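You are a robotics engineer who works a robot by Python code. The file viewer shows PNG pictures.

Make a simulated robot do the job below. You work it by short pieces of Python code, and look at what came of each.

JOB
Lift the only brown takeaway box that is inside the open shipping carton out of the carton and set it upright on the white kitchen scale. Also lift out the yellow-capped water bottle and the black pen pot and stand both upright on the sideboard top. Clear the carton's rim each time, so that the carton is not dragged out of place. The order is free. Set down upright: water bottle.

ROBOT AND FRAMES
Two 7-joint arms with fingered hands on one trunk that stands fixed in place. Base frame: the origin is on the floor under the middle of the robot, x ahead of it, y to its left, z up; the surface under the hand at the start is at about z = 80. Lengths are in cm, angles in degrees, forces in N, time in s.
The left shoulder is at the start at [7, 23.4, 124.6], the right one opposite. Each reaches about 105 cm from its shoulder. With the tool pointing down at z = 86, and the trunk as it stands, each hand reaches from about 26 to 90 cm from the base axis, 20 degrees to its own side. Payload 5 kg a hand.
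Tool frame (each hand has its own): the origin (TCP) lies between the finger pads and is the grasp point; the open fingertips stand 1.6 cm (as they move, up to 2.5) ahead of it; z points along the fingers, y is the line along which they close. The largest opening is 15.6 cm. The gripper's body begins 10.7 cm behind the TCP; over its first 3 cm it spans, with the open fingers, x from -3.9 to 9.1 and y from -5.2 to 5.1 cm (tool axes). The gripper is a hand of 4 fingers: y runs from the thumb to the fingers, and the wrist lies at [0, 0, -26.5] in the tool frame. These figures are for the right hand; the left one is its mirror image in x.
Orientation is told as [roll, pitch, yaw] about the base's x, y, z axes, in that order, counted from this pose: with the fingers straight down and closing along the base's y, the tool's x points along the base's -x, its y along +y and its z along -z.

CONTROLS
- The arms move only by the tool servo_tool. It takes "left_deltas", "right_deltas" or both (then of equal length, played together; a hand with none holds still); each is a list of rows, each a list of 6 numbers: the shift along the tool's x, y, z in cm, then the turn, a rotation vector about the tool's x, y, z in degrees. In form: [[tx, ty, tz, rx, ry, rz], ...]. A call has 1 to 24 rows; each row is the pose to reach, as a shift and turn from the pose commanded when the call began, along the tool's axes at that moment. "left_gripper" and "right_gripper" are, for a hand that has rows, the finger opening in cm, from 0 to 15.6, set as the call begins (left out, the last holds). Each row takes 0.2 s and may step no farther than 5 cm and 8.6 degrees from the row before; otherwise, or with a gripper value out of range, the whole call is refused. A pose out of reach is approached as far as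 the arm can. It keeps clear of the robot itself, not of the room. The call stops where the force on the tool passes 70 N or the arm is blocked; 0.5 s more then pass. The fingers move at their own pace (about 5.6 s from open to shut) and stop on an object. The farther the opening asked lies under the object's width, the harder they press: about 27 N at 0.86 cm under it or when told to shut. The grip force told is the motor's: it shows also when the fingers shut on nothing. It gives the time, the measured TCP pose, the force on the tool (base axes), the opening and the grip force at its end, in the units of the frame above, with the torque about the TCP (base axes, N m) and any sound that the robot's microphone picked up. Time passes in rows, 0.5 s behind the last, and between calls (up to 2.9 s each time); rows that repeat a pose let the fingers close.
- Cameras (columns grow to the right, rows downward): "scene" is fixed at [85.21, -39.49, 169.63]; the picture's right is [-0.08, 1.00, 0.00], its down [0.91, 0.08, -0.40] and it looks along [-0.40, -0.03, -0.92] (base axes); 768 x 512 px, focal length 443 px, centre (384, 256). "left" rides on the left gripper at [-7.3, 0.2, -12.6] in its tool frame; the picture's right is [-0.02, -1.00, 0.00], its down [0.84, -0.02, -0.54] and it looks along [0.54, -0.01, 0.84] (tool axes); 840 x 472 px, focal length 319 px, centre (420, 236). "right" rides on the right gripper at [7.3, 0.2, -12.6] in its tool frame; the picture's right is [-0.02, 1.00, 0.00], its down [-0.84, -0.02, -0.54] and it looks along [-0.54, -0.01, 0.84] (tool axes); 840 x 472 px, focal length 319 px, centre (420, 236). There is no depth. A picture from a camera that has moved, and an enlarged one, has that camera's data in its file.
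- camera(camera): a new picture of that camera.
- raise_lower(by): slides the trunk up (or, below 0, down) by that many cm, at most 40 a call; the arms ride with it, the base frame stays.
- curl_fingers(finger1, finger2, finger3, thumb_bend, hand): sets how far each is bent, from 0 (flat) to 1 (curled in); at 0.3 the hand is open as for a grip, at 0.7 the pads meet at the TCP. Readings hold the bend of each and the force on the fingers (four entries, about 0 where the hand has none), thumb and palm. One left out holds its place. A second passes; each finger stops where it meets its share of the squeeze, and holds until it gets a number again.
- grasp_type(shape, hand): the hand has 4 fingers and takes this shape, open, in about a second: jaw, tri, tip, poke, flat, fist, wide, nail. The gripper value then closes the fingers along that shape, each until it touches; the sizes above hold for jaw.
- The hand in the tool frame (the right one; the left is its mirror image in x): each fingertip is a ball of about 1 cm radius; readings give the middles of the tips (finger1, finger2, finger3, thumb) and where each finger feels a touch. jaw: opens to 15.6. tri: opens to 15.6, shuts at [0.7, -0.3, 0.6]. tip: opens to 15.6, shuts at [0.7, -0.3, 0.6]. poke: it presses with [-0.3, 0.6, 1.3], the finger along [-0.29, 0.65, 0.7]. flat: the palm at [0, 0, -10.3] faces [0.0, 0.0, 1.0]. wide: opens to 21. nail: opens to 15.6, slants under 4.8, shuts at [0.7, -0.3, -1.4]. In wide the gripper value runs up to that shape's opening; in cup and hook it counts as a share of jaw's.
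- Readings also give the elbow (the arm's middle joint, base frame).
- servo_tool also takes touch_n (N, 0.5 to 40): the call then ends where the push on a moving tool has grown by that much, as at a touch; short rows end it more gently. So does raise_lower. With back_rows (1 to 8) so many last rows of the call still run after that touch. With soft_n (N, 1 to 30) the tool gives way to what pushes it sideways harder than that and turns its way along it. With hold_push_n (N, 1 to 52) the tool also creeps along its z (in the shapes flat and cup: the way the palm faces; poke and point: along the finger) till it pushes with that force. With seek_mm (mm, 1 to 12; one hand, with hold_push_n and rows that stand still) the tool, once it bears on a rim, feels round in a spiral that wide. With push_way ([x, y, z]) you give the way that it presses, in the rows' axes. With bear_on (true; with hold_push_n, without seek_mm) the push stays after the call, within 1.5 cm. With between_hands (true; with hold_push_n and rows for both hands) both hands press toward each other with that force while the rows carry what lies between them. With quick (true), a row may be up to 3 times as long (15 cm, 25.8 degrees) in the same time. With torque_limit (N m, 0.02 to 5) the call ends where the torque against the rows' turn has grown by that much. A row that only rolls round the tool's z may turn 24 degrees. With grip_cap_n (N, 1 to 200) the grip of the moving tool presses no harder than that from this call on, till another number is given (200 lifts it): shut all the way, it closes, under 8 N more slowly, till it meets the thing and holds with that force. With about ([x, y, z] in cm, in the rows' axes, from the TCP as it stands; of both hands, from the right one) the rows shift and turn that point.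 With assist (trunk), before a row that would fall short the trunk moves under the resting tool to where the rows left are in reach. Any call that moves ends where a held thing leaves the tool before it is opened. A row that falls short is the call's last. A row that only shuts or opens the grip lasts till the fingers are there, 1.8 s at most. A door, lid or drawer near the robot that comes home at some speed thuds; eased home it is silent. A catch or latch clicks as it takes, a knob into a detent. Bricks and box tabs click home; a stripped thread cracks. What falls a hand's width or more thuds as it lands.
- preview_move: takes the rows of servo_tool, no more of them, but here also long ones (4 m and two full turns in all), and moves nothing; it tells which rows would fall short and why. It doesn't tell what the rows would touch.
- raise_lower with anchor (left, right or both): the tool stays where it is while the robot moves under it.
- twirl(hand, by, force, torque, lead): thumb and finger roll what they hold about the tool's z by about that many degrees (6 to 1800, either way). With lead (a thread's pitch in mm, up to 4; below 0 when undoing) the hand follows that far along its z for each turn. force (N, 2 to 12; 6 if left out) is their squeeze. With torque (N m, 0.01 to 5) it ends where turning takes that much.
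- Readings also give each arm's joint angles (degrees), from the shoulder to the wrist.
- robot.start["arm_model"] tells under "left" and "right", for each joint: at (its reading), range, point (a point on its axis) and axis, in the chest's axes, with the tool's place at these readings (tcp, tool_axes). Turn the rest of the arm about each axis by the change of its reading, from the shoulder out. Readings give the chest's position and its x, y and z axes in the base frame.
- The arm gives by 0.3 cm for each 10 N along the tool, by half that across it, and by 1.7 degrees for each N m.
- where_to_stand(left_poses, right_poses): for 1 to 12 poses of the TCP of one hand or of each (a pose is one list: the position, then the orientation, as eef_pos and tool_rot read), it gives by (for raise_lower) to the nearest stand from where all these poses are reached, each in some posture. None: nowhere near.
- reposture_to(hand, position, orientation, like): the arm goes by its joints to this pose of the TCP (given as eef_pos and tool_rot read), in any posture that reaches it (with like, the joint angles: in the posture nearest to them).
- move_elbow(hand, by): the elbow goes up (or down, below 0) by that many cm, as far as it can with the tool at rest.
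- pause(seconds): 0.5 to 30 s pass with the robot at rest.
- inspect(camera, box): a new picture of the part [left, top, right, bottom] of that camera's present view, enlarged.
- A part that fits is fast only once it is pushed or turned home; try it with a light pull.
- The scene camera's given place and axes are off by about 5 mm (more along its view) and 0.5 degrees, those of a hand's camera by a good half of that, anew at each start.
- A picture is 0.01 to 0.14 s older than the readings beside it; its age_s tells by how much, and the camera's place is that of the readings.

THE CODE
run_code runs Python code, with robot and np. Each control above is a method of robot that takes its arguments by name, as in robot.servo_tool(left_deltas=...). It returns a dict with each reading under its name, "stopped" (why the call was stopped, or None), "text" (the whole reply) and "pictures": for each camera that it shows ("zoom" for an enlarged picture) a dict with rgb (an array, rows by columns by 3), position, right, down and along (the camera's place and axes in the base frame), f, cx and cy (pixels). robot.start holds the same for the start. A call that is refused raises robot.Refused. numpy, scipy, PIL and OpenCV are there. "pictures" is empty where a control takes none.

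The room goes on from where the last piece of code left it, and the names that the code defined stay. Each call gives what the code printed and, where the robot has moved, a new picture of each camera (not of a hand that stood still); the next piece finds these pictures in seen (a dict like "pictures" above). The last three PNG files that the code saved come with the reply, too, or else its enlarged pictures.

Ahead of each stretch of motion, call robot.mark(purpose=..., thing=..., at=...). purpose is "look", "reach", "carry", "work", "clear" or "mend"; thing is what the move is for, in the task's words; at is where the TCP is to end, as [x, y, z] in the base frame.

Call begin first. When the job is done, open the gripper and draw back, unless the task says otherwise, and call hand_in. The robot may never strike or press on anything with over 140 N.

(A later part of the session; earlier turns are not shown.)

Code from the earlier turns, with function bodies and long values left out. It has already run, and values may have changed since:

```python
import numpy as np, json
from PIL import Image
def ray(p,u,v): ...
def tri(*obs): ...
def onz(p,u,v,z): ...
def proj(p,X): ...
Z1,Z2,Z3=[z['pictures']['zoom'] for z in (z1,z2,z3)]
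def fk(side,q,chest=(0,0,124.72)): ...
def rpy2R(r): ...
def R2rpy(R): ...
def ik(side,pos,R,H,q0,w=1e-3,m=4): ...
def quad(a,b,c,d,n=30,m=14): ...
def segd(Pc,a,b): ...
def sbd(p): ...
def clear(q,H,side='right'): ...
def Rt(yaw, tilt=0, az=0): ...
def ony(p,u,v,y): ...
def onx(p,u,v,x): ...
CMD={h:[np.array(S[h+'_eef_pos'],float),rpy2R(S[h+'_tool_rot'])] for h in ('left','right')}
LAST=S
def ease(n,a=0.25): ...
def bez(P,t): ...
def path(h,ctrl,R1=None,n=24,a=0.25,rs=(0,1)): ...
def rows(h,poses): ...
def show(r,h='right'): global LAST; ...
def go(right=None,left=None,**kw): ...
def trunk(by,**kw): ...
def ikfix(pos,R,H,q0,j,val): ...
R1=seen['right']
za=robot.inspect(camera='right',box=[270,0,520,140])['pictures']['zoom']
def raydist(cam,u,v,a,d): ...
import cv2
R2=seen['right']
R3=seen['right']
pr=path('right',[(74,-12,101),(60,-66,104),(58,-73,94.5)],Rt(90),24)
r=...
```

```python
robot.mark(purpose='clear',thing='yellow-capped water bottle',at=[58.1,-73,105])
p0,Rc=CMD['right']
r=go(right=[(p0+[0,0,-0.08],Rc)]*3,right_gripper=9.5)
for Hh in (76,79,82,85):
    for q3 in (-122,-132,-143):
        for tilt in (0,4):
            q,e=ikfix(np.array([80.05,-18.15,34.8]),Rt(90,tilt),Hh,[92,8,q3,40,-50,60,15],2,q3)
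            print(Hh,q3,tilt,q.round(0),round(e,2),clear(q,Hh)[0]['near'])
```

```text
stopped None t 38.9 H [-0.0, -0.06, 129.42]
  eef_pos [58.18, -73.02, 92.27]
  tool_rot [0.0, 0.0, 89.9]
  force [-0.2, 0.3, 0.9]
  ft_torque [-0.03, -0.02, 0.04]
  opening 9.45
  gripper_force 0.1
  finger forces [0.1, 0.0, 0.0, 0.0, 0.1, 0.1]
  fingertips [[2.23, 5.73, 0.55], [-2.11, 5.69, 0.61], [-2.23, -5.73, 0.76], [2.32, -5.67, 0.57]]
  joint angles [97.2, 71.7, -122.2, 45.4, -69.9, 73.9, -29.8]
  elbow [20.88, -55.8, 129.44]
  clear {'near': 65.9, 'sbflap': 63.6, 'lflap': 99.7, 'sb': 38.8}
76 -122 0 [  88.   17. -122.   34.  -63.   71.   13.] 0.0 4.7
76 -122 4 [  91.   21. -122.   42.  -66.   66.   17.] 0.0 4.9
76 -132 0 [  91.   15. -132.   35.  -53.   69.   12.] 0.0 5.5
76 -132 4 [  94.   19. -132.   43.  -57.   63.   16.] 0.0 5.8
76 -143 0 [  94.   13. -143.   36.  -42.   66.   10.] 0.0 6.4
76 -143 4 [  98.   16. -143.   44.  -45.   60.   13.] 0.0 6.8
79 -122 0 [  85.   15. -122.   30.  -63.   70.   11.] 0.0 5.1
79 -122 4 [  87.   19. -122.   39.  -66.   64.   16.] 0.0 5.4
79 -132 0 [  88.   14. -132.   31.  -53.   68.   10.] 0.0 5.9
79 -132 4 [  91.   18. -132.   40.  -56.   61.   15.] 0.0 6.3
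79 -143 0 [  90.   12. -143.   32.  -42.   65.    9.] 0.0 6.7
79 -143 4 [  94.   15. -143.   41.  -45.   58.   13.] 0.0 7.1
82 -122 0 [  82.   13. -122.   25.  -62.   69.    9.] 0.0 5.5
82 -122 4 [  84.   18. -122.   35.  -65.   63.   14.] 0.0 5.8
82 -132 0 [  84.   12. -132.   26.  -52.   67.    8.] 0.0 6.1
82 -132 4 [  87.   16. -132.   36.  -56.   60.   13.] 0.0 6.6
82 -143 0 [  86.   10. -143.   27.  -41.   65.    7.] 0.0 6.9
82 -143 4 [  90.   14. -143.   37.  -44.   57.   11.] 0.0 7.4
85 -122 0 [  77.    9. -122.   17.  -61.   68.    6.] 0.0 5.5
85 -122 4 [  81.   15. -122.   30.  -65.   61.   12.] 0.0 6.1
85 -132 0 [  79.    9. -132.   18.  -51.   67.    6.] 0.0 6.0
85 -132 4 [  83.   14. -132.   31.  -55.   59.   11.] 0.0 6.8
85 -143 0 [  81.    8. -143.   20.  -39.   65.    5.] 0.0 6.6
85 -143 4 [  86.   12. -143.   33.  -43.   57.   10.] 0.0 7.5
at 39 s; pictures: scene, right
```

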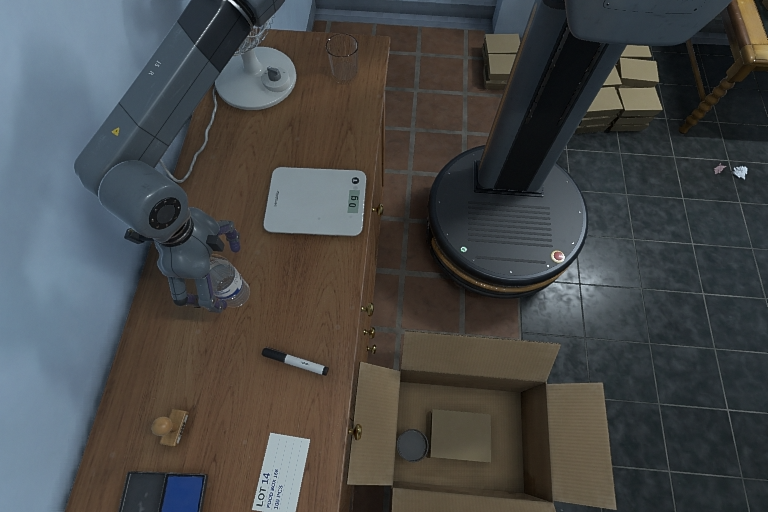

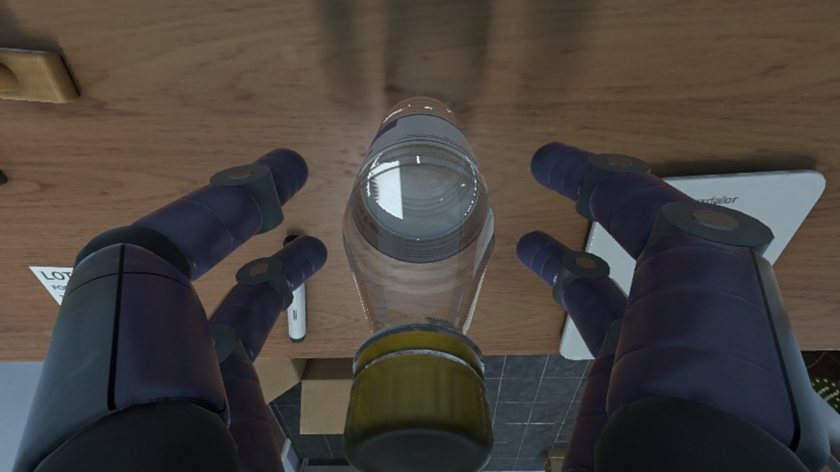

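```python
robot.mark(purpose='clear',thing='yellow-capped water bottle',at=[60,-60,104])
r=go(right=path('right',[(58.15,-73,104),(60,-60,104)],Rt(90),8),right_gripper=15.6)
def jcheck(qa,qb,H,half=9.7):
    w=99
    for t in np.linspace(0,1,21):
        p,R,P,A=fk('right',qa+(qb-qa)*t,(0,0,H))
        w=min(w,min(map(sbd,[p+R@[sx*3.3,sy*half,1.6] for sx in(-1,1) for sy in(-1,1)]+[p+R@[9.1,0,-11]])))
    return w
H=r['chest position'][2];tg=np.array([80.05,-18.15,81.8]);Rb=Rt(90,3)
q1,e=ikfix(tg,Rb,H,[90,14,-142,37,-44,57,11],2,-142)
w=jcheck(np.array(r['right_joint angles']),q1,H);print(q1,e,w,R2rpy(Rb))
if w>6 and not r['stopped']:
    robot.mark(purpose='reach',thing='brown takeaway box',at=[80.05,-18.15,34.8])
    r=robot.reposture_to(hand='right',position=tg.tolist(),orientation=[float(x) for x in R2rpy(Rb)],like=[float(x) for x in q1]);show(r)
    CMD['right']=[tg.copy(),Rb]
    if np.linalg.norm(np.array(r['right_eef_pos'])-tg)<0.6: r=trunk(-36)
```

```text
stopped None t 40.9 H [-0.02, 0.01, 129.42]
  eef_pos [59.85, -60.02, 104.08]
  tool_rot [0.0, 0.2, 89.9]
  force [0.1, 0.0, 0.0]
  ft_torque [-0.03, 0.02, -0.04]
  opening 15.51
  gripper_force 0.1
  finger forces [0.0, 0.0, 0.0, 0.0, 0.0, 0.0]
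  fingertips [[2.27, 8.8, 0.63], [-2.24, 8.87, 0.63], [-2.21, -8.67, 0.68], [2.24, -8.69, 0.65]]
  joint angles [114.8, 76.5, -119.7, 69.2, -82.8, 86.8, -8.9]
  elbow [17.66, -56.84, 132.44]
  clear {'near': 70.7, 'sbflap': 70.7, 'lflap': 99.3, 'sb': 50.7}
[  88.52   13.   -142.     34.4   -44.31   59.16   10.29] 2.555003093438298e-10 10.03440362584973 [-3.  0. 90.]
stopped None t 45.5 H [-0.04, -0.02, 129.44]
  eef_pos [79.99, -18.17, 81.82]
  tool_rot [-3.0, 0.2, 90.1]
  force [-0.1, 0.1, 0.5]
  ft_torque [0.03, 0.01, 0.0]
  opening 15.51
  gripper_force 0.0
  finger forces [0.0, 0.0, 0.1, 0.1, 0.1, 0.0]
  fingertips [[2.27, 8.8, 0.63], [-2.24, 8.87, 0.63], [-2.21, -8.67, 0.68], [2.24, -8.69, 0.65]]
  joint angles [87.9, 13.7, -139.0, 34.3, -47.7, 59.7, 10.9]
  elbow [41.46, -29.36, 125.72]
  clear {'near': 48.4, 'sbflap': 51.7, 'lflap': 55.5, 'sb': 35.7}
stopped None t 50.9 H [0.01, -0.02, 93.34]
  eef_pos [80.08, -18.16, 45.64]
  tool_rot [-3.0, 0.2, 90.3]
  force [-0.1, 0.0, -0.1]
  ft_torque [-0.03, 0.0, -0.02]
  opening 15.51
  gripper_force 0.0
  finger forces [0.1, 0.0, 0.1, 0.1, 0.1, 0.0]
  fingertips [[2.27, 8.8, 0.63], [-2.24, 8.87, 0.63], [-2.21, -8.67, 0.68], [2.24, -8.69, 0.65]]
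  joint angles [87.9, 13.6, -139.1, 34.2, -47.6, 59.8, 10.8]
  elbow [41.54, -29.46, 89.69]
  clear {'near': 16.7, 'sbflap': 22.6, 'lflap': 27.5, 'sb': 17.9}
at 51 s; pictures: scene, right, left
```

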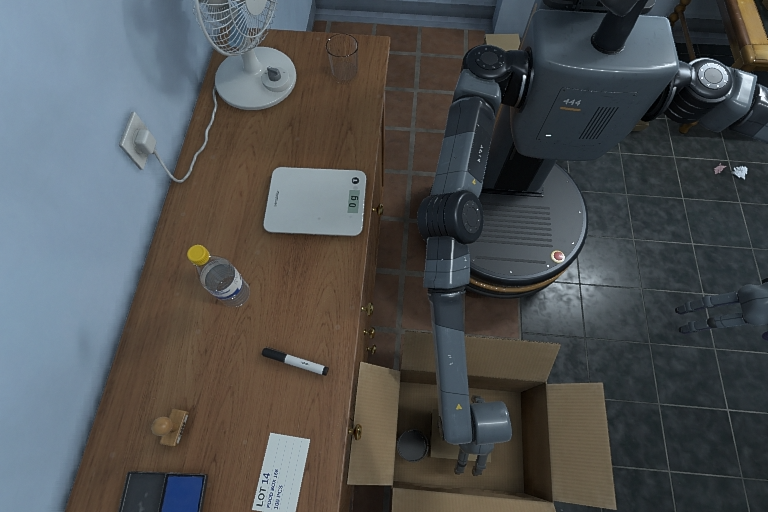

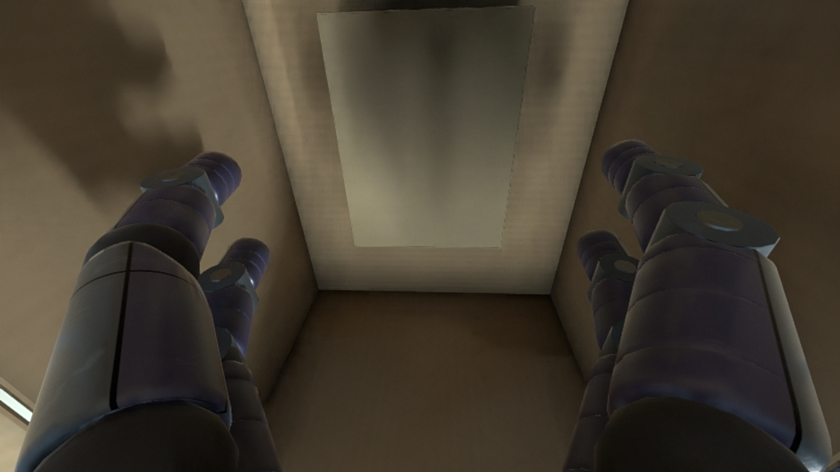

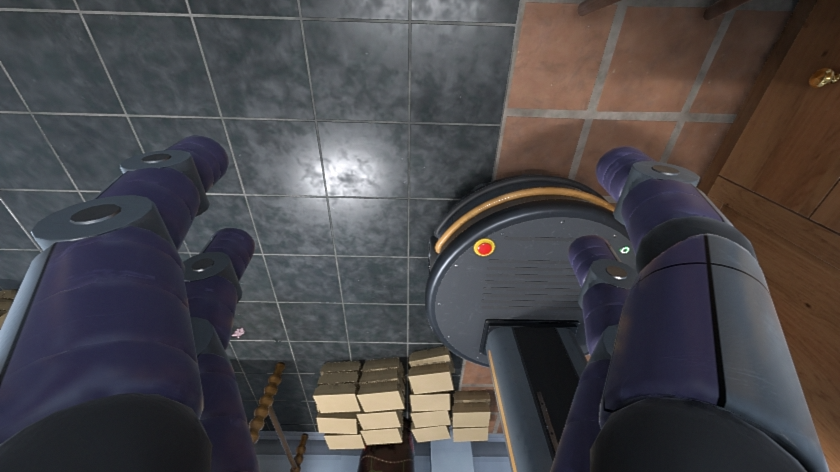

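```python
R4=seen['right']
a=tri((za,273,145),(R2,281,57),(R3,207,76),(R4,355,246));b=tri((za,514,137),(R2,426,53),(R3,436,69),(R4,501,248));print(a,b)
zt=(a[0][2]+b[0][2])/2
C=np.array([onz(R4,u,v,zt) for u,v in [(355,246),(501,248),(534,6),(318,14)]]);print(C,C.mean(0))
print('floor',tri((R2,493,148),(R4,551,294)),tri((R2,262,154),(R4,318,290)))
print('flap top',tri((Z1,588,64),(Z3,159,197),(R1,558,148)))
for dz in (10,10.6,11): print(dz,clear(LAST['right_joint angles'],LAST['chest position'][2]-dz))
```

```text
(array([86.34, -9.96, 36.12]), [0.14, 0.05, 0.13, 0.1]) (array([73.92, -9.92, 35.93]), [0.16, 0.12, 0.14, 0.1])
[[ 86.44  -9.96  36.02]
 [ 74.04  -9.96  36.03]
 [ 74.12 -26.45  36.02]
 [ 86.45 -26.36  36.02]] [ 80.26 -18.18  36.02]
floor (array([66.03,  0.48, 30.13]), [0.15, 0.15]) (array([93.42,  0.3 , 30.5 ]), [0.1, 0.1])
flap top (array([58.82,  0.75, 63.58]), [0.14, 0.52, 0.46])
10 ({'near': np.float64(8.0), 'sbflap': np.float64(15.3), 'lflap': np.float64(21.5), 'sb': np.float64(15.1)}, array([ 41.53, -29.51,  79.61]))
10.6 ({'near': np.float64(7.4), 'sbflap': np.float64(14.9), 'lflap': np.float64(21.2), 'sb': np.float64(15.1)}, array([ 41.53, -29.51,  79.01]))
11 ({'near': np.float64(7.1), 'sbflap': np.float64(14.6), 'lflap': np.float64(21.0), 'sb': np.float64(15.1)}, array([ 41.53, -29.51,  78.61]))
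at 51 s; pictures: none, as the robot has not moved
```

```python
robot.mark(purpose='reach',thing='brown takeaway box',at=[80.1,-18.15,34.4])
r=trunk(-11.3,touch_n=4)
if not r['stopped']:
    r=go(right=[tuple(CMD['right'])]*3,right_gripper=0,grip_cap_n=14)
```

```text
stopped None t 58.4 H [-0.05, 0.04, 82.28]
  eef_pos [80.18, -18.16, 34.58]
  tool_rot [-3.1, 0.3, 90.2]
  force [-0.3, -0.5, -0.7]
  ft_torque [0.03, 0.01, 0.01]
  opening 15.51
  gripper_force 0.0
  finger forces [0.0, 0.1, 0.2, 0.0, 0.0, 0.1]
  fingertips [[2.27, 8.8, 0.63], [-2.24, 8.87, 0.63], [-2.21, -8.67, 0.68], [2.24, -8.69, 0.65]]
  joint angles [87.7, 13.4, -139.3, 33.9, -47.3, 59.7, 10.7]
  elbow [41.58, -29.04, 78.42]
  clear {'near': 6.9, 'sbflap': 14.5, 'lflap': 20.9, 'sb': 15.2}
stopped None t 64.3 H [-0.05, 0.04, 82.28]
  eef_pos [80.19, -18.17, 34.59]
  tool_rot [-3.1, 0.3, 90.2]
  force [-1.1, 0.5, -0.5]
  ft_torque [0.02, -0.01, 0.04]
  opening 9.11
  gripper_force 0.0
  finger forces [0.0, 0.2, 0.0, 0.1, 0.0, 0.0]
  fingertips [[2.22, 0.62, 0.48], [-2.25, 6.93, 0.7], [-2.18, -7.45, 0.7], [2.22, -5.71, 0.72]]
  joint angles [87.7, 13.4, -139.3, 34.0, -47.3, 59.7, 10.7]
  elbow [41.58, -29.54, 78.41]
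  clear {'near': 6.9, 'sbflap': 14.6, 'lflap': 20.8, 'sb': 15.2}
at 65 s; pictures: scene, right, left
```

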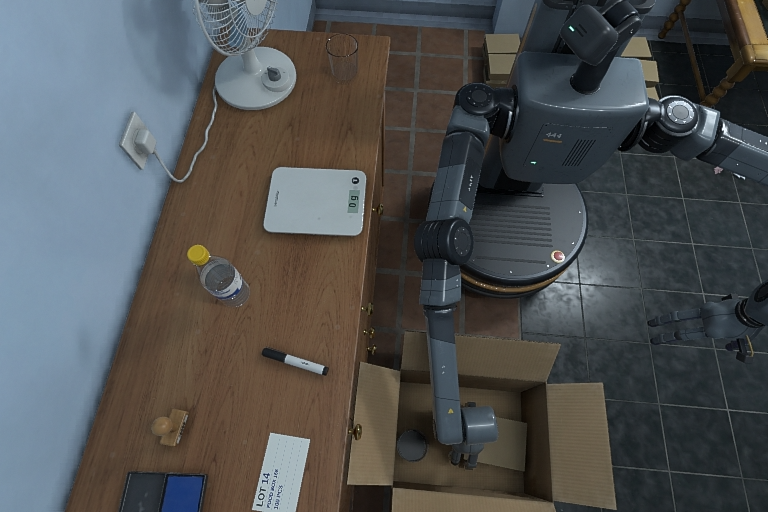

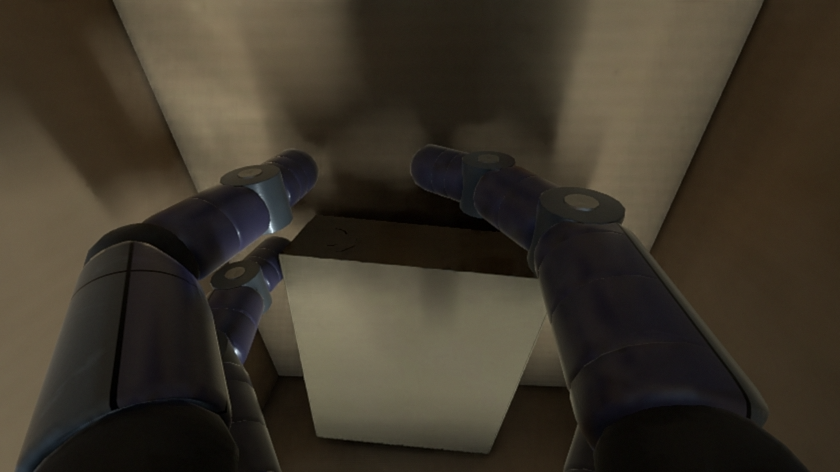

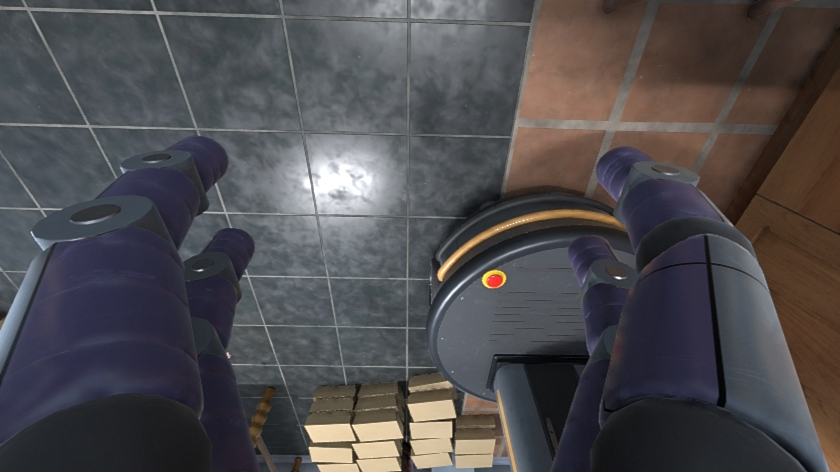

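```python
print(LAST['text'])
R5=seen['right']
zc=robot.inspect(camera='scene',box=[340,320,628,512])['pictures']['zoom']
zd=robot.inspect(camera='right',box=[200,130,640,470])
print({k:v for k,v in zd.items() if k not in('pictures',)})
zd=zd['pictures']['zoom']
C=np.array([onz(R5,u,v,36.0) for u,v in [(279,253),(316,436),(489,454),(540,279),(543,315)]]);print(C)
print(onz(R5,318,215,30.4),onz(R5,280,376,30.4),onz(R5,560,386,30.4))
```

```text
clock: 64.3
left_eef_pos: [53.87, 32.9, 63.7]
left_tool_rot: [0.0, 0.0, 0.0]
left_force: [-0.5, -0.1, -0.1]
left_mean force: [-0.1, 0.02, 0.05]
left_ft_torque: [0.0, 0.0, 0.01]
left_opening: 15.59
left_gripper_force: 0.0
left_shape: jaw
left_bend: [0.3, 0.3, 0.3, 0.3]
left_finger forces: [0.1, 0.0, 0.0, 0.0, 0.0, 0.0]
left_fingertips: [[-2.24, 8.83, 0.59], [2.24, 8.85, 0.65], [2.25, -8.76, 0.62], [-2.2, -8.87, 0.64]]
left_joint angles: [80.3, 74.0, -69.0, 103.9, -89.8, 102.0, -60.5]
left_elbow: [19.68, 56.34, 81.58]
right_eef_pos: [80.19, -18.17, 34.59]
right_tool_rot: [-3.1, 0.3, 90.2]
right_force: [-1.1, 0.5, -0.5]
right_mean force: [-0.11, -0.04, 0.0]
right_ft_torque: [0.02, -0.01, 0.04]
right_opening: 9.11
right_gripper_force: 0.0
right_shape: jaw
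right_bend: [0.72, 0.4, 0.37, 0.46]
right_finger forces: [0.0, 0.2, 0.0, 0.1, 0.0, 0.0]
right_fingertips: [[2.22, 0.62, 0.48], [-2.25, 6.93, 0.7], [-2.18, -7.45, 0.7], [2.22, -5.71, 0.72]]
right_joint angles: [87.7, 13.4, -139.3, 34.0, -47.3, 59.7, 10.7]
right_elbow: [41.58, -29.54, 78.41]
right joints allow a turn about the tool's z of: [160.0, -180.0]
trunk travel left (down, up): [-20.7, 73.3]
chest position: [-0.05, 0.04, 82.28]
chest axes: [[1.0, 0.0, -0.0002], [0.0, 1.0, -0.0001], [0.0002, 0.0001, 1.0]]
{'stopped': None, 'text': '1.39 times; it has an f, cx and cy of its own', '1.39 times; it has an f, cx and cy of its own': ''}
[[ 86.32 -17.31  36.  ]
 [ 87.93  -0.97  36.  ]
 [ 75.42   0.47  36.  ]
 [ 74.79 -16.11  36.  ]
 [ 74.24 -13.87  36.  ]]
[ 86.63 -16.11  30.4 ] [93.45  0.64 30.4 ] [68.64  0.56 30.4 ]
at 67 s; pictures: 051_zoom.png, 052_zoom.png
```

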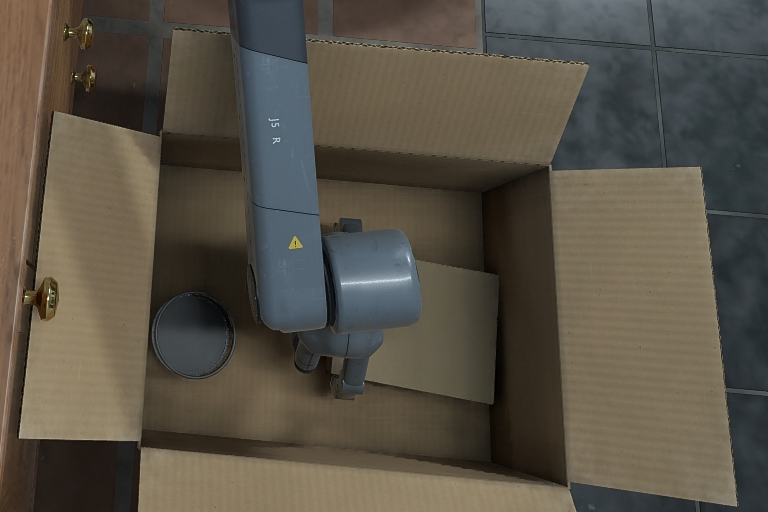

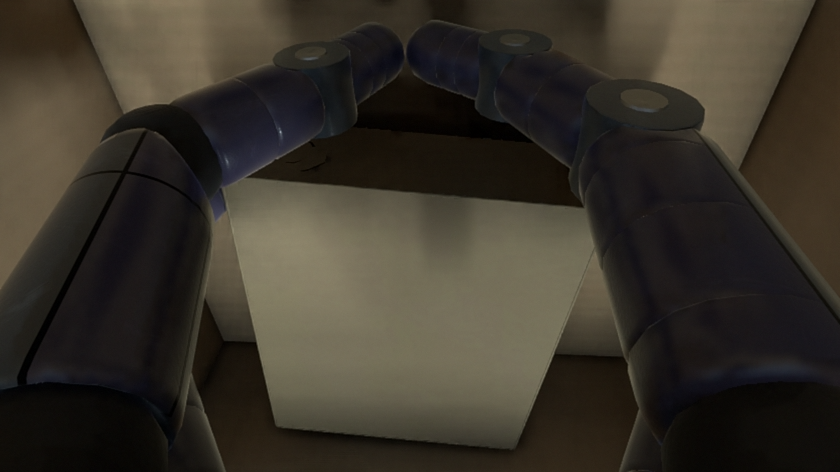

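```python
r=robot.pause(seconds=0.5);show(r);print(r['right_bend'],r['right_mean force'])
R6=robot.camera(camera='right')['pictures']['right']
im=np.clip((R6['rgb']/255.)**0.55*255,0,255).astype(np.uint8);Image.fromarray(im).save('g1.png')
ze=robot.inspect(camera='right',box=[250,190,570,330])['pictures']['zoom']
im=np.clip((ze['rgb']/255.)**0.45*255,0,255).astype(np.uint8);Image.fromarray(im).save('g2.png')
zf=robot.inspect(camera='left',box=[320,330,500,430])['pictures']['zoom']
zf=robot.inspect(camera='scene',box=[440,400,545,480])['pictures']['zoom']
Image.fromarray(np.clip((zf['rgb']/255.)**0.6*255,0,255).astype(np.uint8)).save('g3.png')
```

```text
stopped None t 69.7 H [-0.05, 0.04, 82.28]
  eef_pos [80.2, -18.2, 34.58]
  tool_rot [-3.1, 0.3, 90.3]
  force [-0.2, -0.9, -0.7]
  ft_torque [-0.02, -0.01, 0.1]
  opening 3.91
  gripper_force 3.2
  finger forces [0.0, 2.6, 2.5, 0.0, 0.1, 0.0]
  fingertips [[2.16, 0.51, 0.61], [-2.25, 6.21, 0.58], [-2.16, -7.14, 0.65], [2.22, -1.05, 0.58]]
  joint angles [87.7, 13.4, -139.3, 34.0, -47.4, 59.6, 10.6]
  elbow [41.61, -29.62, 78.35]
right_touch [None, [-2.72, 5.68, 0.45], [-2.33, -6.28, 0.45], None]
  clear {'near': 6.9, 'sbflap': 14.6, 'lflap': 20.8, 'sb': 15.2}
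[0.71, 0.43, 0.39, 0.69] [0.14, -1.48, -0.43]
at 73 s; pictures: scene, right, g1.png, g2.png, g3.png
```

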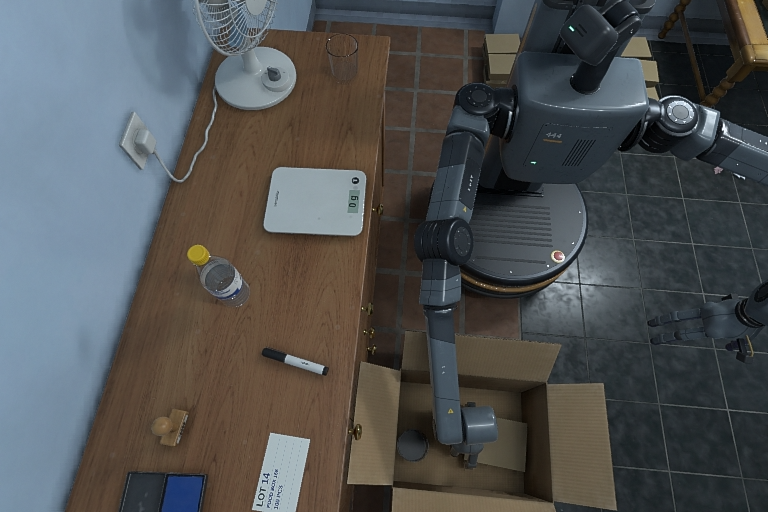

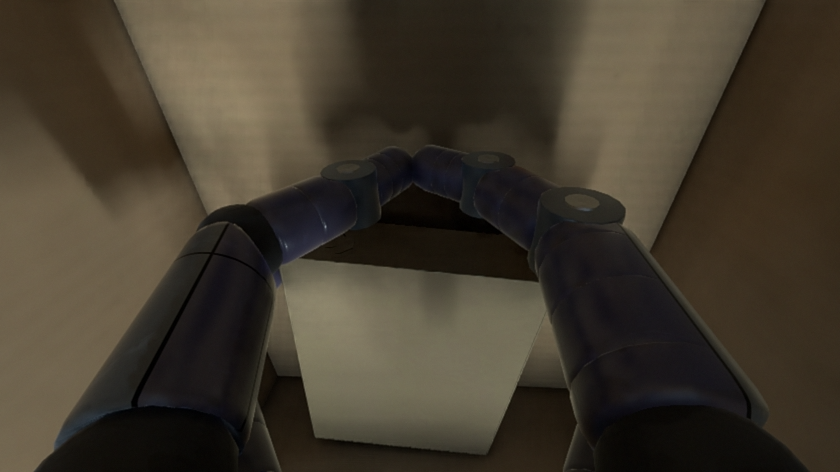

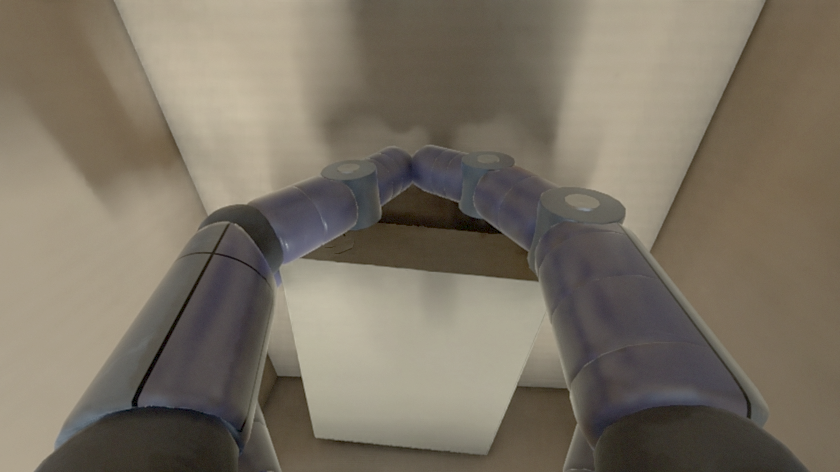

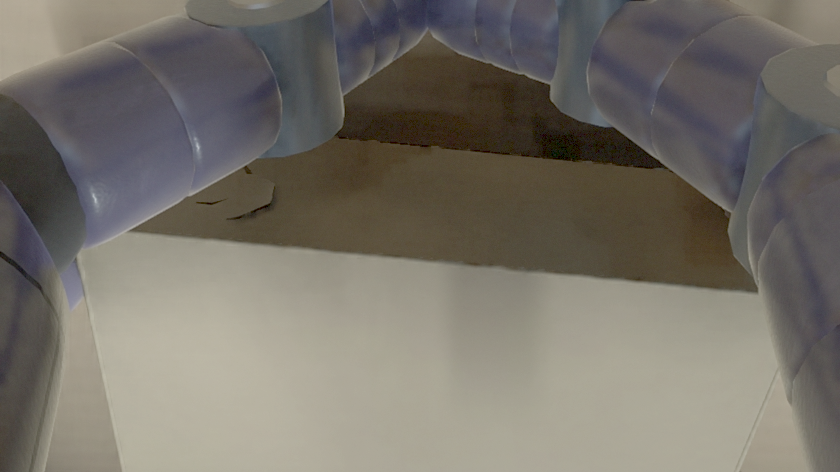

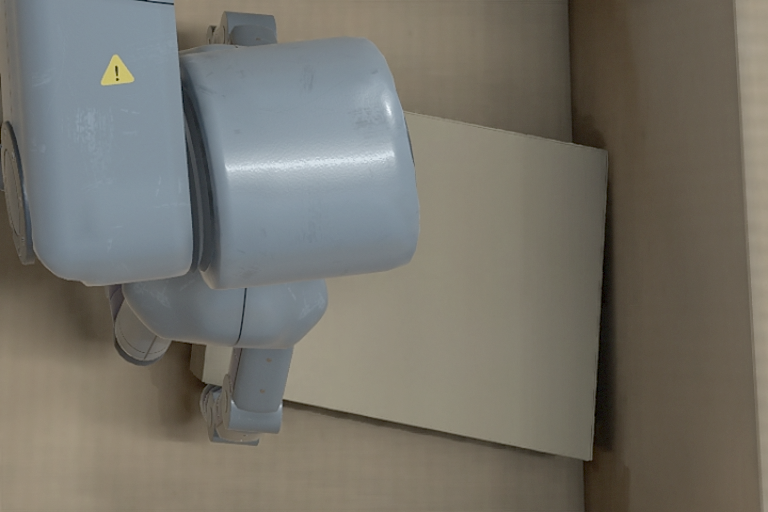

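```python
print([ (z,proj(R5,[86.32,-17.31,z])) for z in (30.4,31,31.5,32,32.5)])
C=np.array([onz(R6,u,v,36.0) for u,v in [(279,257),(315,437),(488,455),(537,281),(543,315)]]);print(C)
print([onz(zf,u,v,35.7) for u,v in [(202,381),(591,460),(607,149),(404,111)]])
print('angle',np.degrees(np.arctan2(*(C[1]-C[0])[:2])),np.degrees(np.arctan2(*(C[2]-C[4])[:2])))
for pos in ([80.95,-8.7,34.5],[80.8,-10,34.5]):
  for Hh in (78,80,82.3):
    for tilt,az in ((0,0),(2,0),(3,0),(5,84)):
        q,e=ikfix(np.array(pos),Rt(84.5,tilt,az),Hh,[88,5,-140,30,-50,60,15],2,-140)
        print(pos,Hh,tilt,az,q.round(0),round(e,2),{k:float(v) for k,v in clear(q,Hh)[0].items()})
```

```text
[(30.4, array([319.3, 197.2])), (31, array([315.9, 201.8])), (31.5, array([313. , 205.8])), (32, array([310. , 210.1])), (32.5, array([306.7, 214.5]))]
[[ 86.37 -17.1   36.  ]
 [ 87.99  -0.86  36.  ]
 [ 75.45   0.53  36.  ]
 [ 74.9  -16.04  36.  ]
 [ 74.25 -13.93  36.  ]]
[array([ 86.11, -17.34,  35.7 ]), array([87.77, -0.83, 35.7 ]), array([75.25,  0.39, 35.7 ]), array([74.41, -8.53, 35.7 ])]
angle 5.696620261416883 4.743965943040467
[80.95, -8.7, 34.5] 78 0 0 [  84.   -0. -140.   16.  -42.   72.   16.] 0.0 {'near': 4.4, 'sbflap': 22.5, 'lflap': 12.9, 'sb': 23.2}
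[80.95, -8.7, 34.5] 78 2 0 [  87.    3. -140.   25.  -44.   67.   20.] 0.0 {'near': 5.4, 'sbflap': 22.5, 'lflap': 12.9, 'sb': 22.0}
[80.95, -8.7, 34.5] 78 3 0 [  89.    4. -140.   28.  -45.   65.   21.] 0.0 {'near': 5.8, 'sbflap': 22.5, 'lflap': 12.9, 'sb': 21.4}
[80.95, -8.7, 34.5] 78 5 84 [  86.    4. -140.   23.  -38.   67.   15.] 0.0 {'near': 4.9, 'sbflap': 20.3, 'lflap': 14.7, 'sb': 21.1}
[80.95, -8.7, 34.5] 80 0 0 [  77.   -5. -140.    4.  -42.   75.   13.] 0.03 {'near': 3.2, 'sbflap': 22.6, 'lflap': 12.9, 'sb': 24.0}
[80.95, -8.7, 34.5] 80 2 0 [  84.    1. -140.   20.  -44.   67.   18.] 0.0 {'near': 5.4, 'sbflap': 22.6, 'lflap': 12.9, 'sb': 22.9}
[80.95, -8.7, 34.5] 80 3 0 [  86.    2. -140.   24.  -44.   65.   20.] 0.0 {'near': 5.8, 'sbflap': 22.6, 'lflap': 12.9, 'sb': 22.1}
[80.95, -8.7, 34.5] 80 5 84 [  83.    2. -140.   18.  -38.   68.   14.] 0.0 {'near': 4.8, 'sbflap': 20.3, 'lflap': 14.7, 'sb': 22.1}
[80.95, -8.7, 34.5] 82.3 0 0 [  76.   -4. -140.    4.  -42.   72.   13.] 0.53 {'near': 3.8, 'sbflap': 22.6, 'lflap': 13.1, 'sb': 24.0}
[80.95, -8.7, 34.5] 82.3 2 0 [  79.   -1. -140.   13.  -43.   68.   16.] 0.0 {'near': 4.8, 'sbflap': 22.7, 'lflap': 12.9, 'sb': 23.4}
[80.95, -8.7, 34.5] 82.3 3 0 [  82.    1. -140.   18.  -44.   65.   18.] 0.0 {'near': 5.6, 'sbflap': 22.7, 'lflap': 12.9, 'sb': 23.1}
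[80.95, -8.7, 34.5] 82.3 5 84 [  75.   -3. -140.    4.  -36.   71.   10.] 0.01 {'near': 3.3, 'sbflap': 20.3, 'lflap': 14.7, 'sb': 23.6}
[80.8, -10, 34.5] 78 0 0 [  86.    2. -140.   20.  -43.   70.   17.] 0.0 {'near': 4.9, 'sbflap': 21.4, 'lflap': 13.9, 'sb': 22.2}
[80.8, -10, 34.5] 78 2 0 [  89.    5. -140.   27.  -44.   66.   20.] 0.0 {'near': 5.8, 'sbflap': 21.4, 'lflap': 13.9, 'sb': 20.8}
[80.8, -10, 34.5] 78 3 0 [  90.    6. -140.   30.  -45.   64.   21.] 0.0 {'near': 6.0, 'sbflap': 21.4, 'lflap': 13.9, 'sb': 20.2}
[80.8, -10, 34.5] 78 5 84 [  87.    6. -140.   26.  -38.   67.   15.] 0.0 {'near': 5.3, 'sbflap': 19.1, 'lflap': 15.8, 'sb': 19.9}
[80.8, -10, 34.5] 80 0 0 [  82.    0. -140.   14.  -42.   71.   15.] 0.0 {'near': 4.7, 'sbflap': 21.5, 'lflap': 13.9, 'sb': 23.1}
[80.8, -10, 34.5] 80 2 0 [  86.    3. -140.   24.  -44.   66.   19.] 0.0 {'near': 5.8, 'sbflap': 21.5, 'lflap': 13.9, 'sb': 21.5}
[80.8, -10, 34.5] 80 3 0 [  87.    4. -140.   27.  -45.   64.   20.] 0.0 {'near': 6.1, 'sbflap': 21.5, 'lflap': 13.9, 'sb': 20.9}
[80.8, -10, 34.5] 80 5 84 [  84.    4. -140.   22.  -38.   66.   14.] 0.0 {'near': 5.2, 'sbflap': 19.1, 'lflap': 15.8, 'sb': 20.7}
[80.8, -10, 34.5] 82.3 0 0 [  76.   -4. -140.    4.  -42.   73.   12.] 0.21 {'near': 3.7, 'sbflap': 21.4, 'lflap': 14.0, 'sb': 23.8}
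[80.8, -10, 34.5] 82.3 2 0 [  81.    1. -140.   18.  -43.   66.   17.] 0.0 {'near': 5.5, 'sbflap': 21.5, 'lflap': 13.9, 'sb': 22.7}
[80.8, -10, 34.5] 82.3 3 0 [  83.    3. -140.   22.  -44.   64.   18.] 0.0 {'near': 6.0, 'sbflap': 21.5, 'lflap': 13.9, 'sb': 21.8}
[80.8, -10, 34.5] 82.3 5 84 [  80.    2. -140.   15.  -37.   67.   12.] 0.0 {'near': 4.8, 'sbflap': 19.1, 'lflap': 15.8, 'sb': 22.2}
at 73 s; pictures: none, as the robot has not moved
```

```python
robot.mark(purpose='mend',thing='brown takeaway box',at=[80.75,-9.4,34.8])
CMD['right'][0][2]=34.55
r=go(right=[tuple(CMD['right'])]*3,right_gripper=15.6)
if r['right_opening']>15 and not r['stopped']:
    Rb=Rt(84.3,3.3,-5.6)
    r=go(right=path('right',[(80.7,-9.4,34.8)],Rb,8,rs=(0,0.6)),touch_n=3)
```

```text
stopped None t 74.9 H [-0.05, 0.04, 82.28]
  eef_pos [80.19, -18.17, 34.59]
  tool_rot [-3.1, 0.3, 90.2]
  force [0.1, -0.2, 0.5]
  ft_torque [0.03, 0.01, -0.01]
  opening 15.55
  gripper_force 0.0
  finger forces [0.0, 0.0, 0.0, 0.0, 0.1, 0.0]
  fingertips [[2.19, 8.68, 0.67], [-2.19, 8.74, 0.52], [-2.18, -8.69, 0.6], [2.21, -8.83, 0.61]]
  joint angles [87.7, 13.4, -139.3, 33.9, -47.3, 59.7, 10.7]
  elbow [41.7, -29.42, 78.31]
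  clear {'near': 6.9, 'sbflap': 14.5, 'lflap': 20.9, 'sb': 15.2}
stopped None t 78.9 H [0.1, 0.07, 82.04]
  eef_pos [80.6, -9.47, 34.71]
  tool_rot [-3.2, 0.1, 84.4]
  force [0.1, 0.8, -0.2]
  ft_torque [0.04, -0.02, 0.0]
  opening 15.55
  gripper_force 0.1
  finger forces [0.0, 0.0, 0.0, 0.0, 0.0, 0.0]
  fingertips [[2.19, 8.68, 0.67], [-2.19, 8.74, 0.52], [-2.18, -8.69, 0.6], [2.21, -8.83, 0.61]]
  joint angles [81.8, 4.1, -127.6, 22.4, -58.0, 65.7, 20.7]
  elbow [41.41, -23.21, 75.47]
  clear {'near': 5.6, 'sbflap': 22.1, 'lflap': 13.5, 'sb': 21.1}
at 79 s; pictures: scene, right
```

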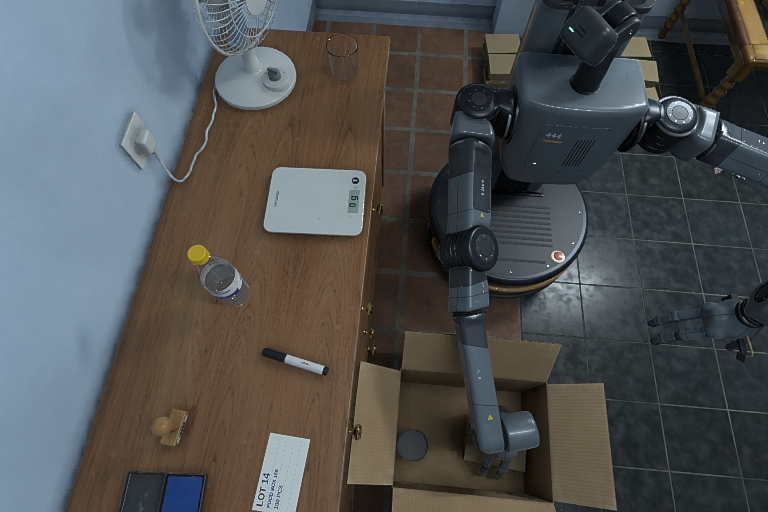

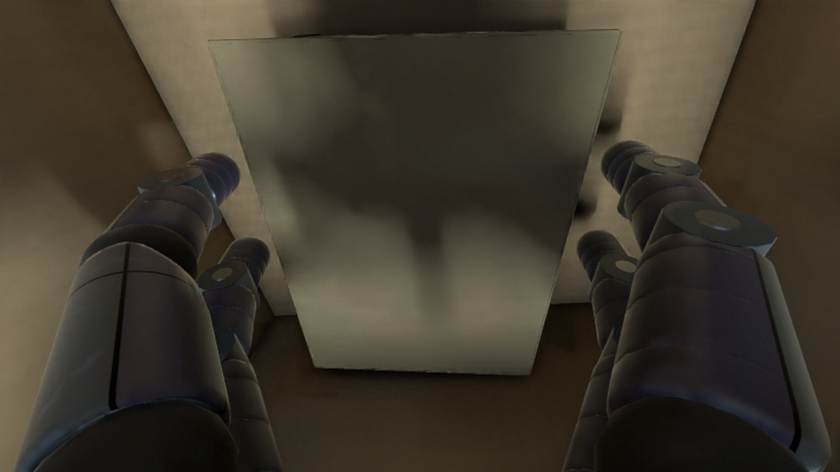

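```python
R7=seen['right']
Tp=np.array(LAST['right_eef_pos']);TR=rpy2R(LAST['right_tool_rot'])
C=np.array([onz(R7,u,v,36.0) for u,v in [(208,40),(314,366),(531,375),(620,30)]]);print(C,(C-Tp)@TR)
def slide(ref,now):
    out=[]
    for u,v in ((208,40),(620,30)):
        t=cv2.cvtColor(ref['rgb'],cv2.COLOR_RGB2GRAY)[v-14:v+14,u-14:u+14]
        g=cv2.cvtColor(now['rgb'],cv2.COLOR_RGB2GRAY)[0:130,u-50:u+50]
        m=cv2.matchTemplate(g,t,cv2.TM_CCOEFF_NORMED);_,s,_,l=cv2.minMaxLoc(m)
        out.append((l[0]+14-50,l[1]+14-v,round(s,2)))
    return out
robot.mark(purpose='mend',thing='brown takeaway box',at=[80.7,-9.4,34.8])
r=go(right=[tuple(CMD['right'])]*1,right_gripper=12.1,grip_cap_n=7)
s=slide(R7,r['pictures']['right'] if 'right' in r['pictures'] else robot.camera(camera='right')['pictures']['right']);print(s)
if max(abs(x[1]) for x in s)>18 or min(x[2] for x in s)<0.6:
    r=go(right=[tuple(CMD['right'])]*1,right_gripper=13.2)
```

```text
[[ 86.31 -17.34  36.  ]
 [ 87.97  -0.96  36.  ]
 [ 75.4    0.43  36.  ]
 [ 73.94 -16.09  36.  ]] [[ 7.28 -6.51 -0.92]
 [-9.19 -6.57 -0.94]
 [-9.34  6.06 -1.65]
 [ 7.24  5.9  -1.61]]
stopped None t 80.6 H [0.1, 0.06, 82.04]
  eef_pos [80.6, -9.49, 34.7]
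  tool_rot [-3.2, 0.1, 84.4]
  force [0.5, 0.0, -0.6]
  ft_torque [0.03, 0.0, 0.02]
  opening 11.99
  gripper_force 0.0
  finger forces [0.2, 0.1, 0.1, 0.0, 0.1, 0.0]
  fingertips [[2.26, 7.06, 0.63], [-2.16, 7.14, 0.67], [-2.18, -7.0, 0.59], [2.23, -7.03, 0.58]]
  joint angles [81.8, 4.1, -127.6, 22.5, -58.1, 65.6, 20.8]
  elbow [41.41, -23.21, 75.47]
  clear {'near': 5.6, 'sbflap': 22.2, 'lflap': 13.4, 'sb': 21.1}
[(8, -2, 0.74), (11, 0, 0.91)]
at 81 s; pictures: scene, right
```

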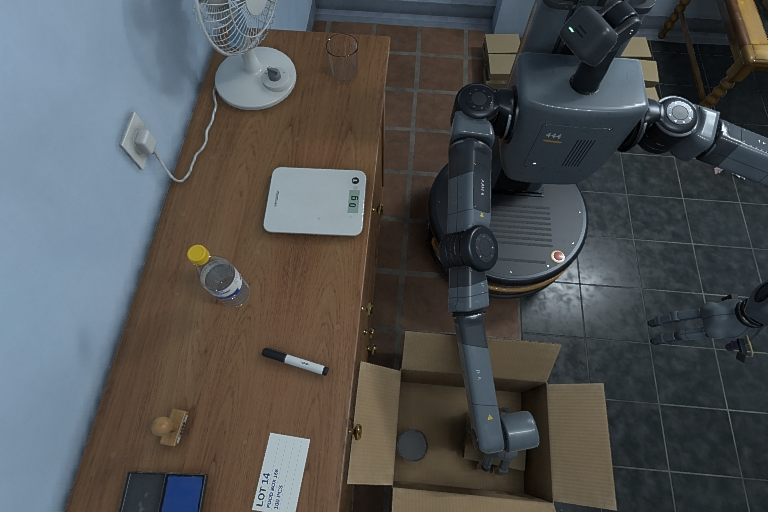

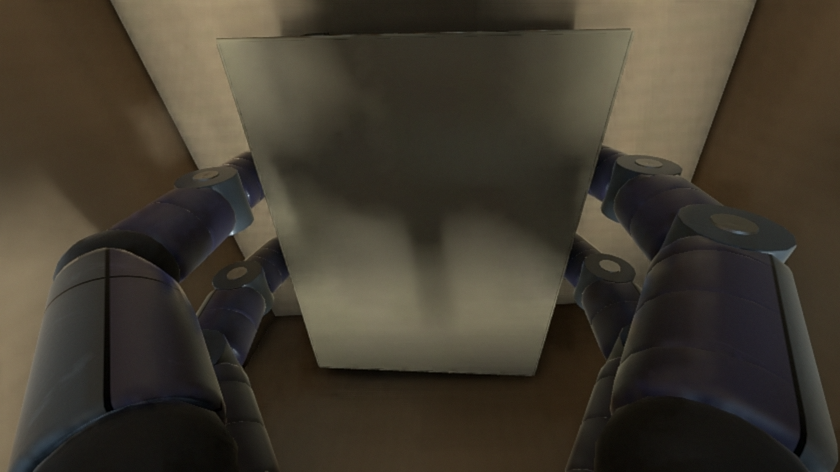

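```python
R8=seen['right']
def slide(ref,now,pts=((218,39),(631,30))):
    out=[]
    for u,v in pts:
        t=cv2.cvtColor(ref['rgb'],cv2.COLOR_RGB2GRAY)[v-14:v+14,u-14:u+14]
        g=cv2.cvtColor(now['rgb'],cv2.COLOR_RGB2GRAY)[0:130,u-50:u+50]
        m=cv2.matchTemplate(g,t,cv2.TM_CCOEFF_NORMED);_,s,_,l=cv2.minMaxLoc(m)
        out.append((l[0]+14-50,l[1]+14-v,round(s,2)))
    return out
r=go(right=[tuple(CMD['right'])]*1,right_gripper=11.7)
s=slide(R8,r['pictures']['right'] if 'right' in r['pictures'] else robot.camera(camera='right')['pictures']['right']);print(s)
if max(abs(x[1]) for x in s)>18 or max(x[2] for x in s)<0.6:
    r=go(right=[tuple(CMD['right'])]*1,right_gripper=12.8)
```

```text
stopped None t 81.8 H [0.1, 0.06, 82.04]
  eef_pos [80.59, -9.49, 34.7]
  tool_rot [-3.2, 0.1, 84.4]
  force [0.1, -1.0, 0.2]
  ft_torque [0.02, 0.04, -0.01]
  opening 11.73
  gripper_force 3.0
  finger forces [5.1, 4.9, 5.3, 0.0, 4.5, 0.1]
  fingertips [[2.24, 6.97, 0.61], [-2.15, 6.79, 0.62], [-2.18, -6.79, 0.57], [2.24, -6.79, 0.56]]
  joint angles [81.8, 4.1, -127.6, 22.5, -58.0, 65.6, 20.7]
  elbow [41.41, -23.21, 75.47]
right_touch [[2.18, 6.15, 0.63], [-2.24, 6.1, 0.56], [-2.17, -6.2, 0.52], [2.22, -6.14, -0.32]]
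  clear {'near': 5.6, 'sbflap': 22.2, 'lflap': 13.4, 'sb': 21.1}
[(0, 0, 0.96), (0, 0, 0.93)]
at 82 s; pictures: scene
```

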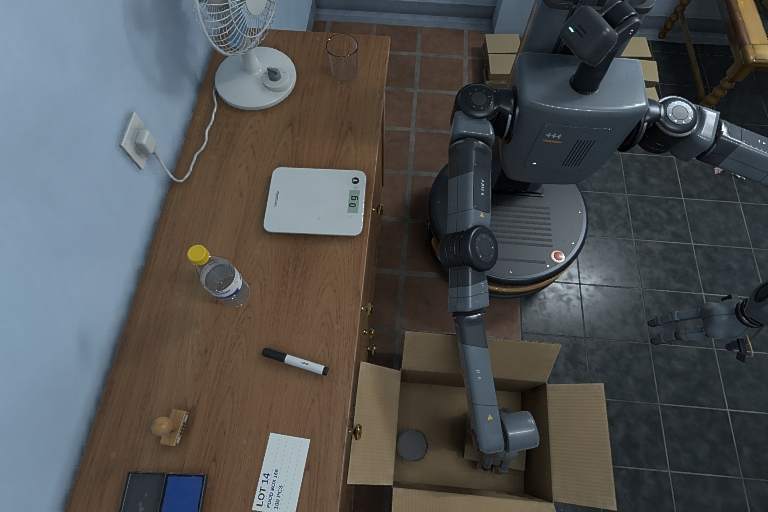

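```python
robot.mark(purpose='carry',thing='brown takeaway box',at=[35,-61.5,86.6])
r=go(right=path('right',[(80.3,-11.5,35.8),(79.5,-13.5,41)],None,6))
R9=r['pictures']['right'] if 'right' in r['pictures'] else robot.camera(camera='right')['pictures']['right']
print(slide(R8,R9))
ff=np.array(r['right_finger forces'])[[0,1,2,4]]
if not r['stopped'] and ff.min()>2:
    r=trunk(40)
```

```text
stopped None t 83.5 H [0.1, 0.06, 82.08]
  eef_pos [79.52, -13.46, 40.94]
  tool_rot [-3.2, 0.1, 84.4]
  force [0.8, 0.1, -1.0]
  ft_torque [-0.03, -0.01, 0.0]
  opening 11.83
  gripper_force 4.3
  finger forces [3.7, 3.8, 3.7, 0.1, 3.7, 0.0]
  fingertips [[2.24, 6.97, 0.61], [-2.2, 6.93, 0.58], [-2.18, -6.79, 0.57], [2.24, -6.79, 0.56]]
  joint angles [91.0, 15.8, -124.2, 40.7, -64.0, 66.6, 25.7]
  elbow [41.5, -30.23, 80.47]
right_touch [[2.21, 6.13, 0.57], [-2.23, 6.02, 0.56], [-2.21, -6.0, 0.57], [2.22, -6.05, -0.17]]
  clear {'near': 10.7, 'sbflap': 22.5, 'lflap': 20.6, 'sb': 14.2}
[(36, 47, 0.44), (-26, 18, 0.78)]
stopped None t 89.3 H [0.05, 0.13, 122.04]
  eef_pos [79.54, -13.45, 80.75]
  tool_rot [-3.2, 0.1, 84.4]
  force [-0.3, 0.0, -0.2]
  ft_torque [0.0, -0.01, -0.05]
  opening 11.83
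  gripper_force 3.7
  finger forces [3.6, 3.8, 3.6, 0.0, 3.7, 0.0]
  fingertips [[2.24, 6.97, 0.61], [-2.2, 6.93, 0.58], [-2.18, -6.79, 0.57], [2.24, -6.79, 0.56]]
  joint angles [91.3, 15.7, -124.9, 40.8, -63.3, 66.5, 25.6]
  elbow [41.63, -30.13, 121.01]
right_touch [[2.27, 6.1, 0.6], [-2.28, 6.04, 0.64], [-2.18, -6.02, 0.5], [2.16, -6.09, -0.21]]
  clear {'near': 47.3, 'sbflap': 53.3, 'lflap': 52.1, 'sb': 38.4}
at 89 s; pictures: scene, right, left
```

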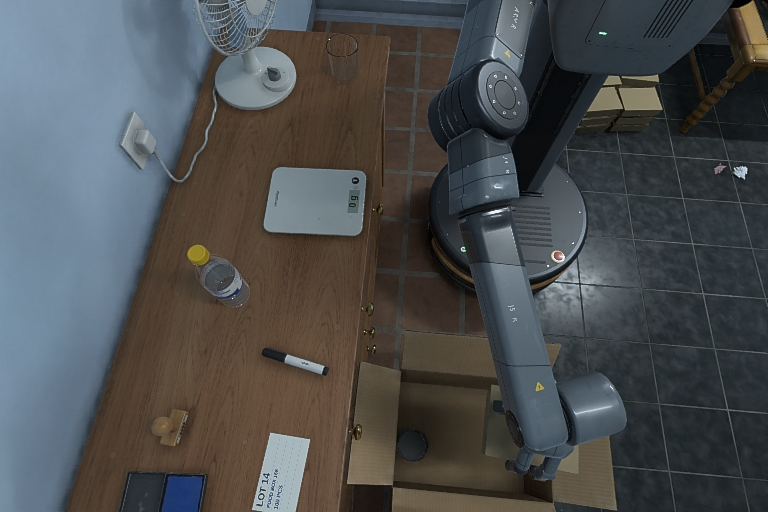

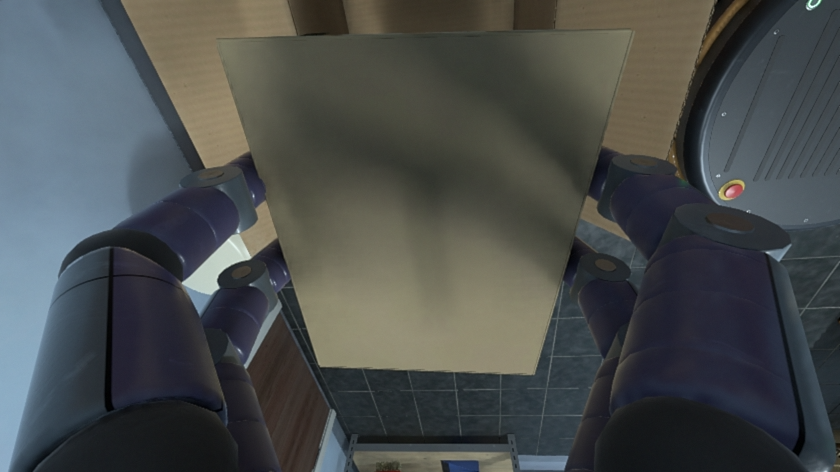

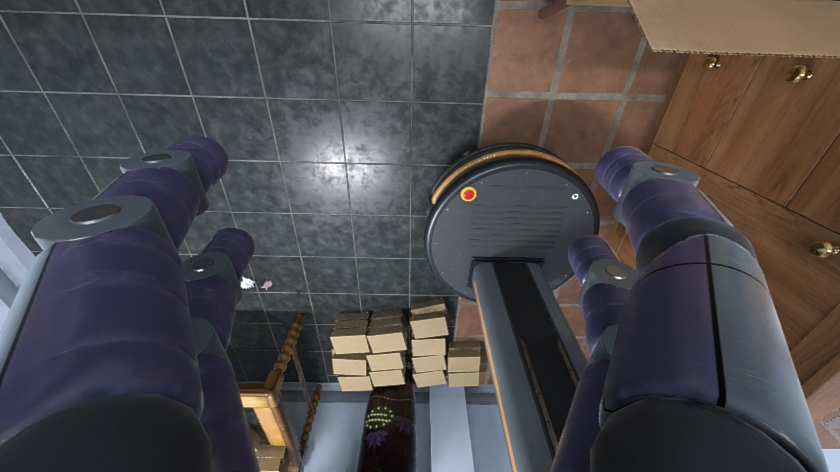

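```python
Rs=Rt(92,3.3,2)
pr=path('right',[(73,-21,93),(37,-59.5,98),(34.9,-61.9,89)],Rs,24)
print(np.array([p for p,_ in pr])[::2])
pv=robot.preview_move(right_deltas=rows('right',pr))['text'];print(pv)
if pv.startswith('every row'):
    r=go(right=pr)
    zg=robot.inspect(camera='scene',box=[220,120,420,260])['pictures']['zoom']
```

```text
[[ 79.28 -13.75  81.38]
 [ 77.85 -15.37  83.28]
 [ 74.72 -18.82  85.96]
 [ 70.09 -23.89  88.58]
 [ 65.18 -29.21  90.52]
 [ 60.18 -34.62  91.95]
 [ 55.13 -40.07  92.94]
 [ 50.04 -45.55  93.5 ]
 [ 44.93 -51.05  93.55]
 [ 39.97 -56.4   92.84]
 [ 36.49 -60.16  91.29]
 [ 35.04 -61.75  89.45]]
every row is in reach
right fingertips at the last pose, as now bent (base frame): [[28.1, -64.4, 87.9], [28.0, -60.0, 87.9], [41.7, -59.5, 88.7], [41.8, -63.9, 88.7]]
stopped None t 94.3 H [0.01, 0.11, 122.08]
  eef_pos [34.92, -61.95, 88.81]
  tool_rot [-3.3, -0.1, 91.9]
  force [-0.6, -0.4, -0.5]
  ft_torque [0.02, 0.0, 0.0]
  opening 11.83
  gripper_force 4.8
  finger forces [3.7, 3.7, 3.7, 0.0, 3.8, 0.0]
  fingertips [[2.24, 6.97, 0.61], [-2.2, 6.93, 0.58], [-2.18, -6.79, 0.57], [2.24, -6.79, 0.56]]
  joint angles [117.9, 125.3, -113.1, 106.6, -103.9, 91.6, -17.9]
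  elbow [-8.13, -53.86, 112.45]
right_touch [[2.23, 6.09, 0.63], [-2.19, 6.11, 0.6], [-2.24, -6.05, 0.5], [2.22, -6.09, -0.17]]
  clear {'near': 62.8, 'sbflap': 65.0, 'lflap': 95.0, 'sb': 31.9}
at 94 s; pictures: scene, right, 074_zoom.png
```

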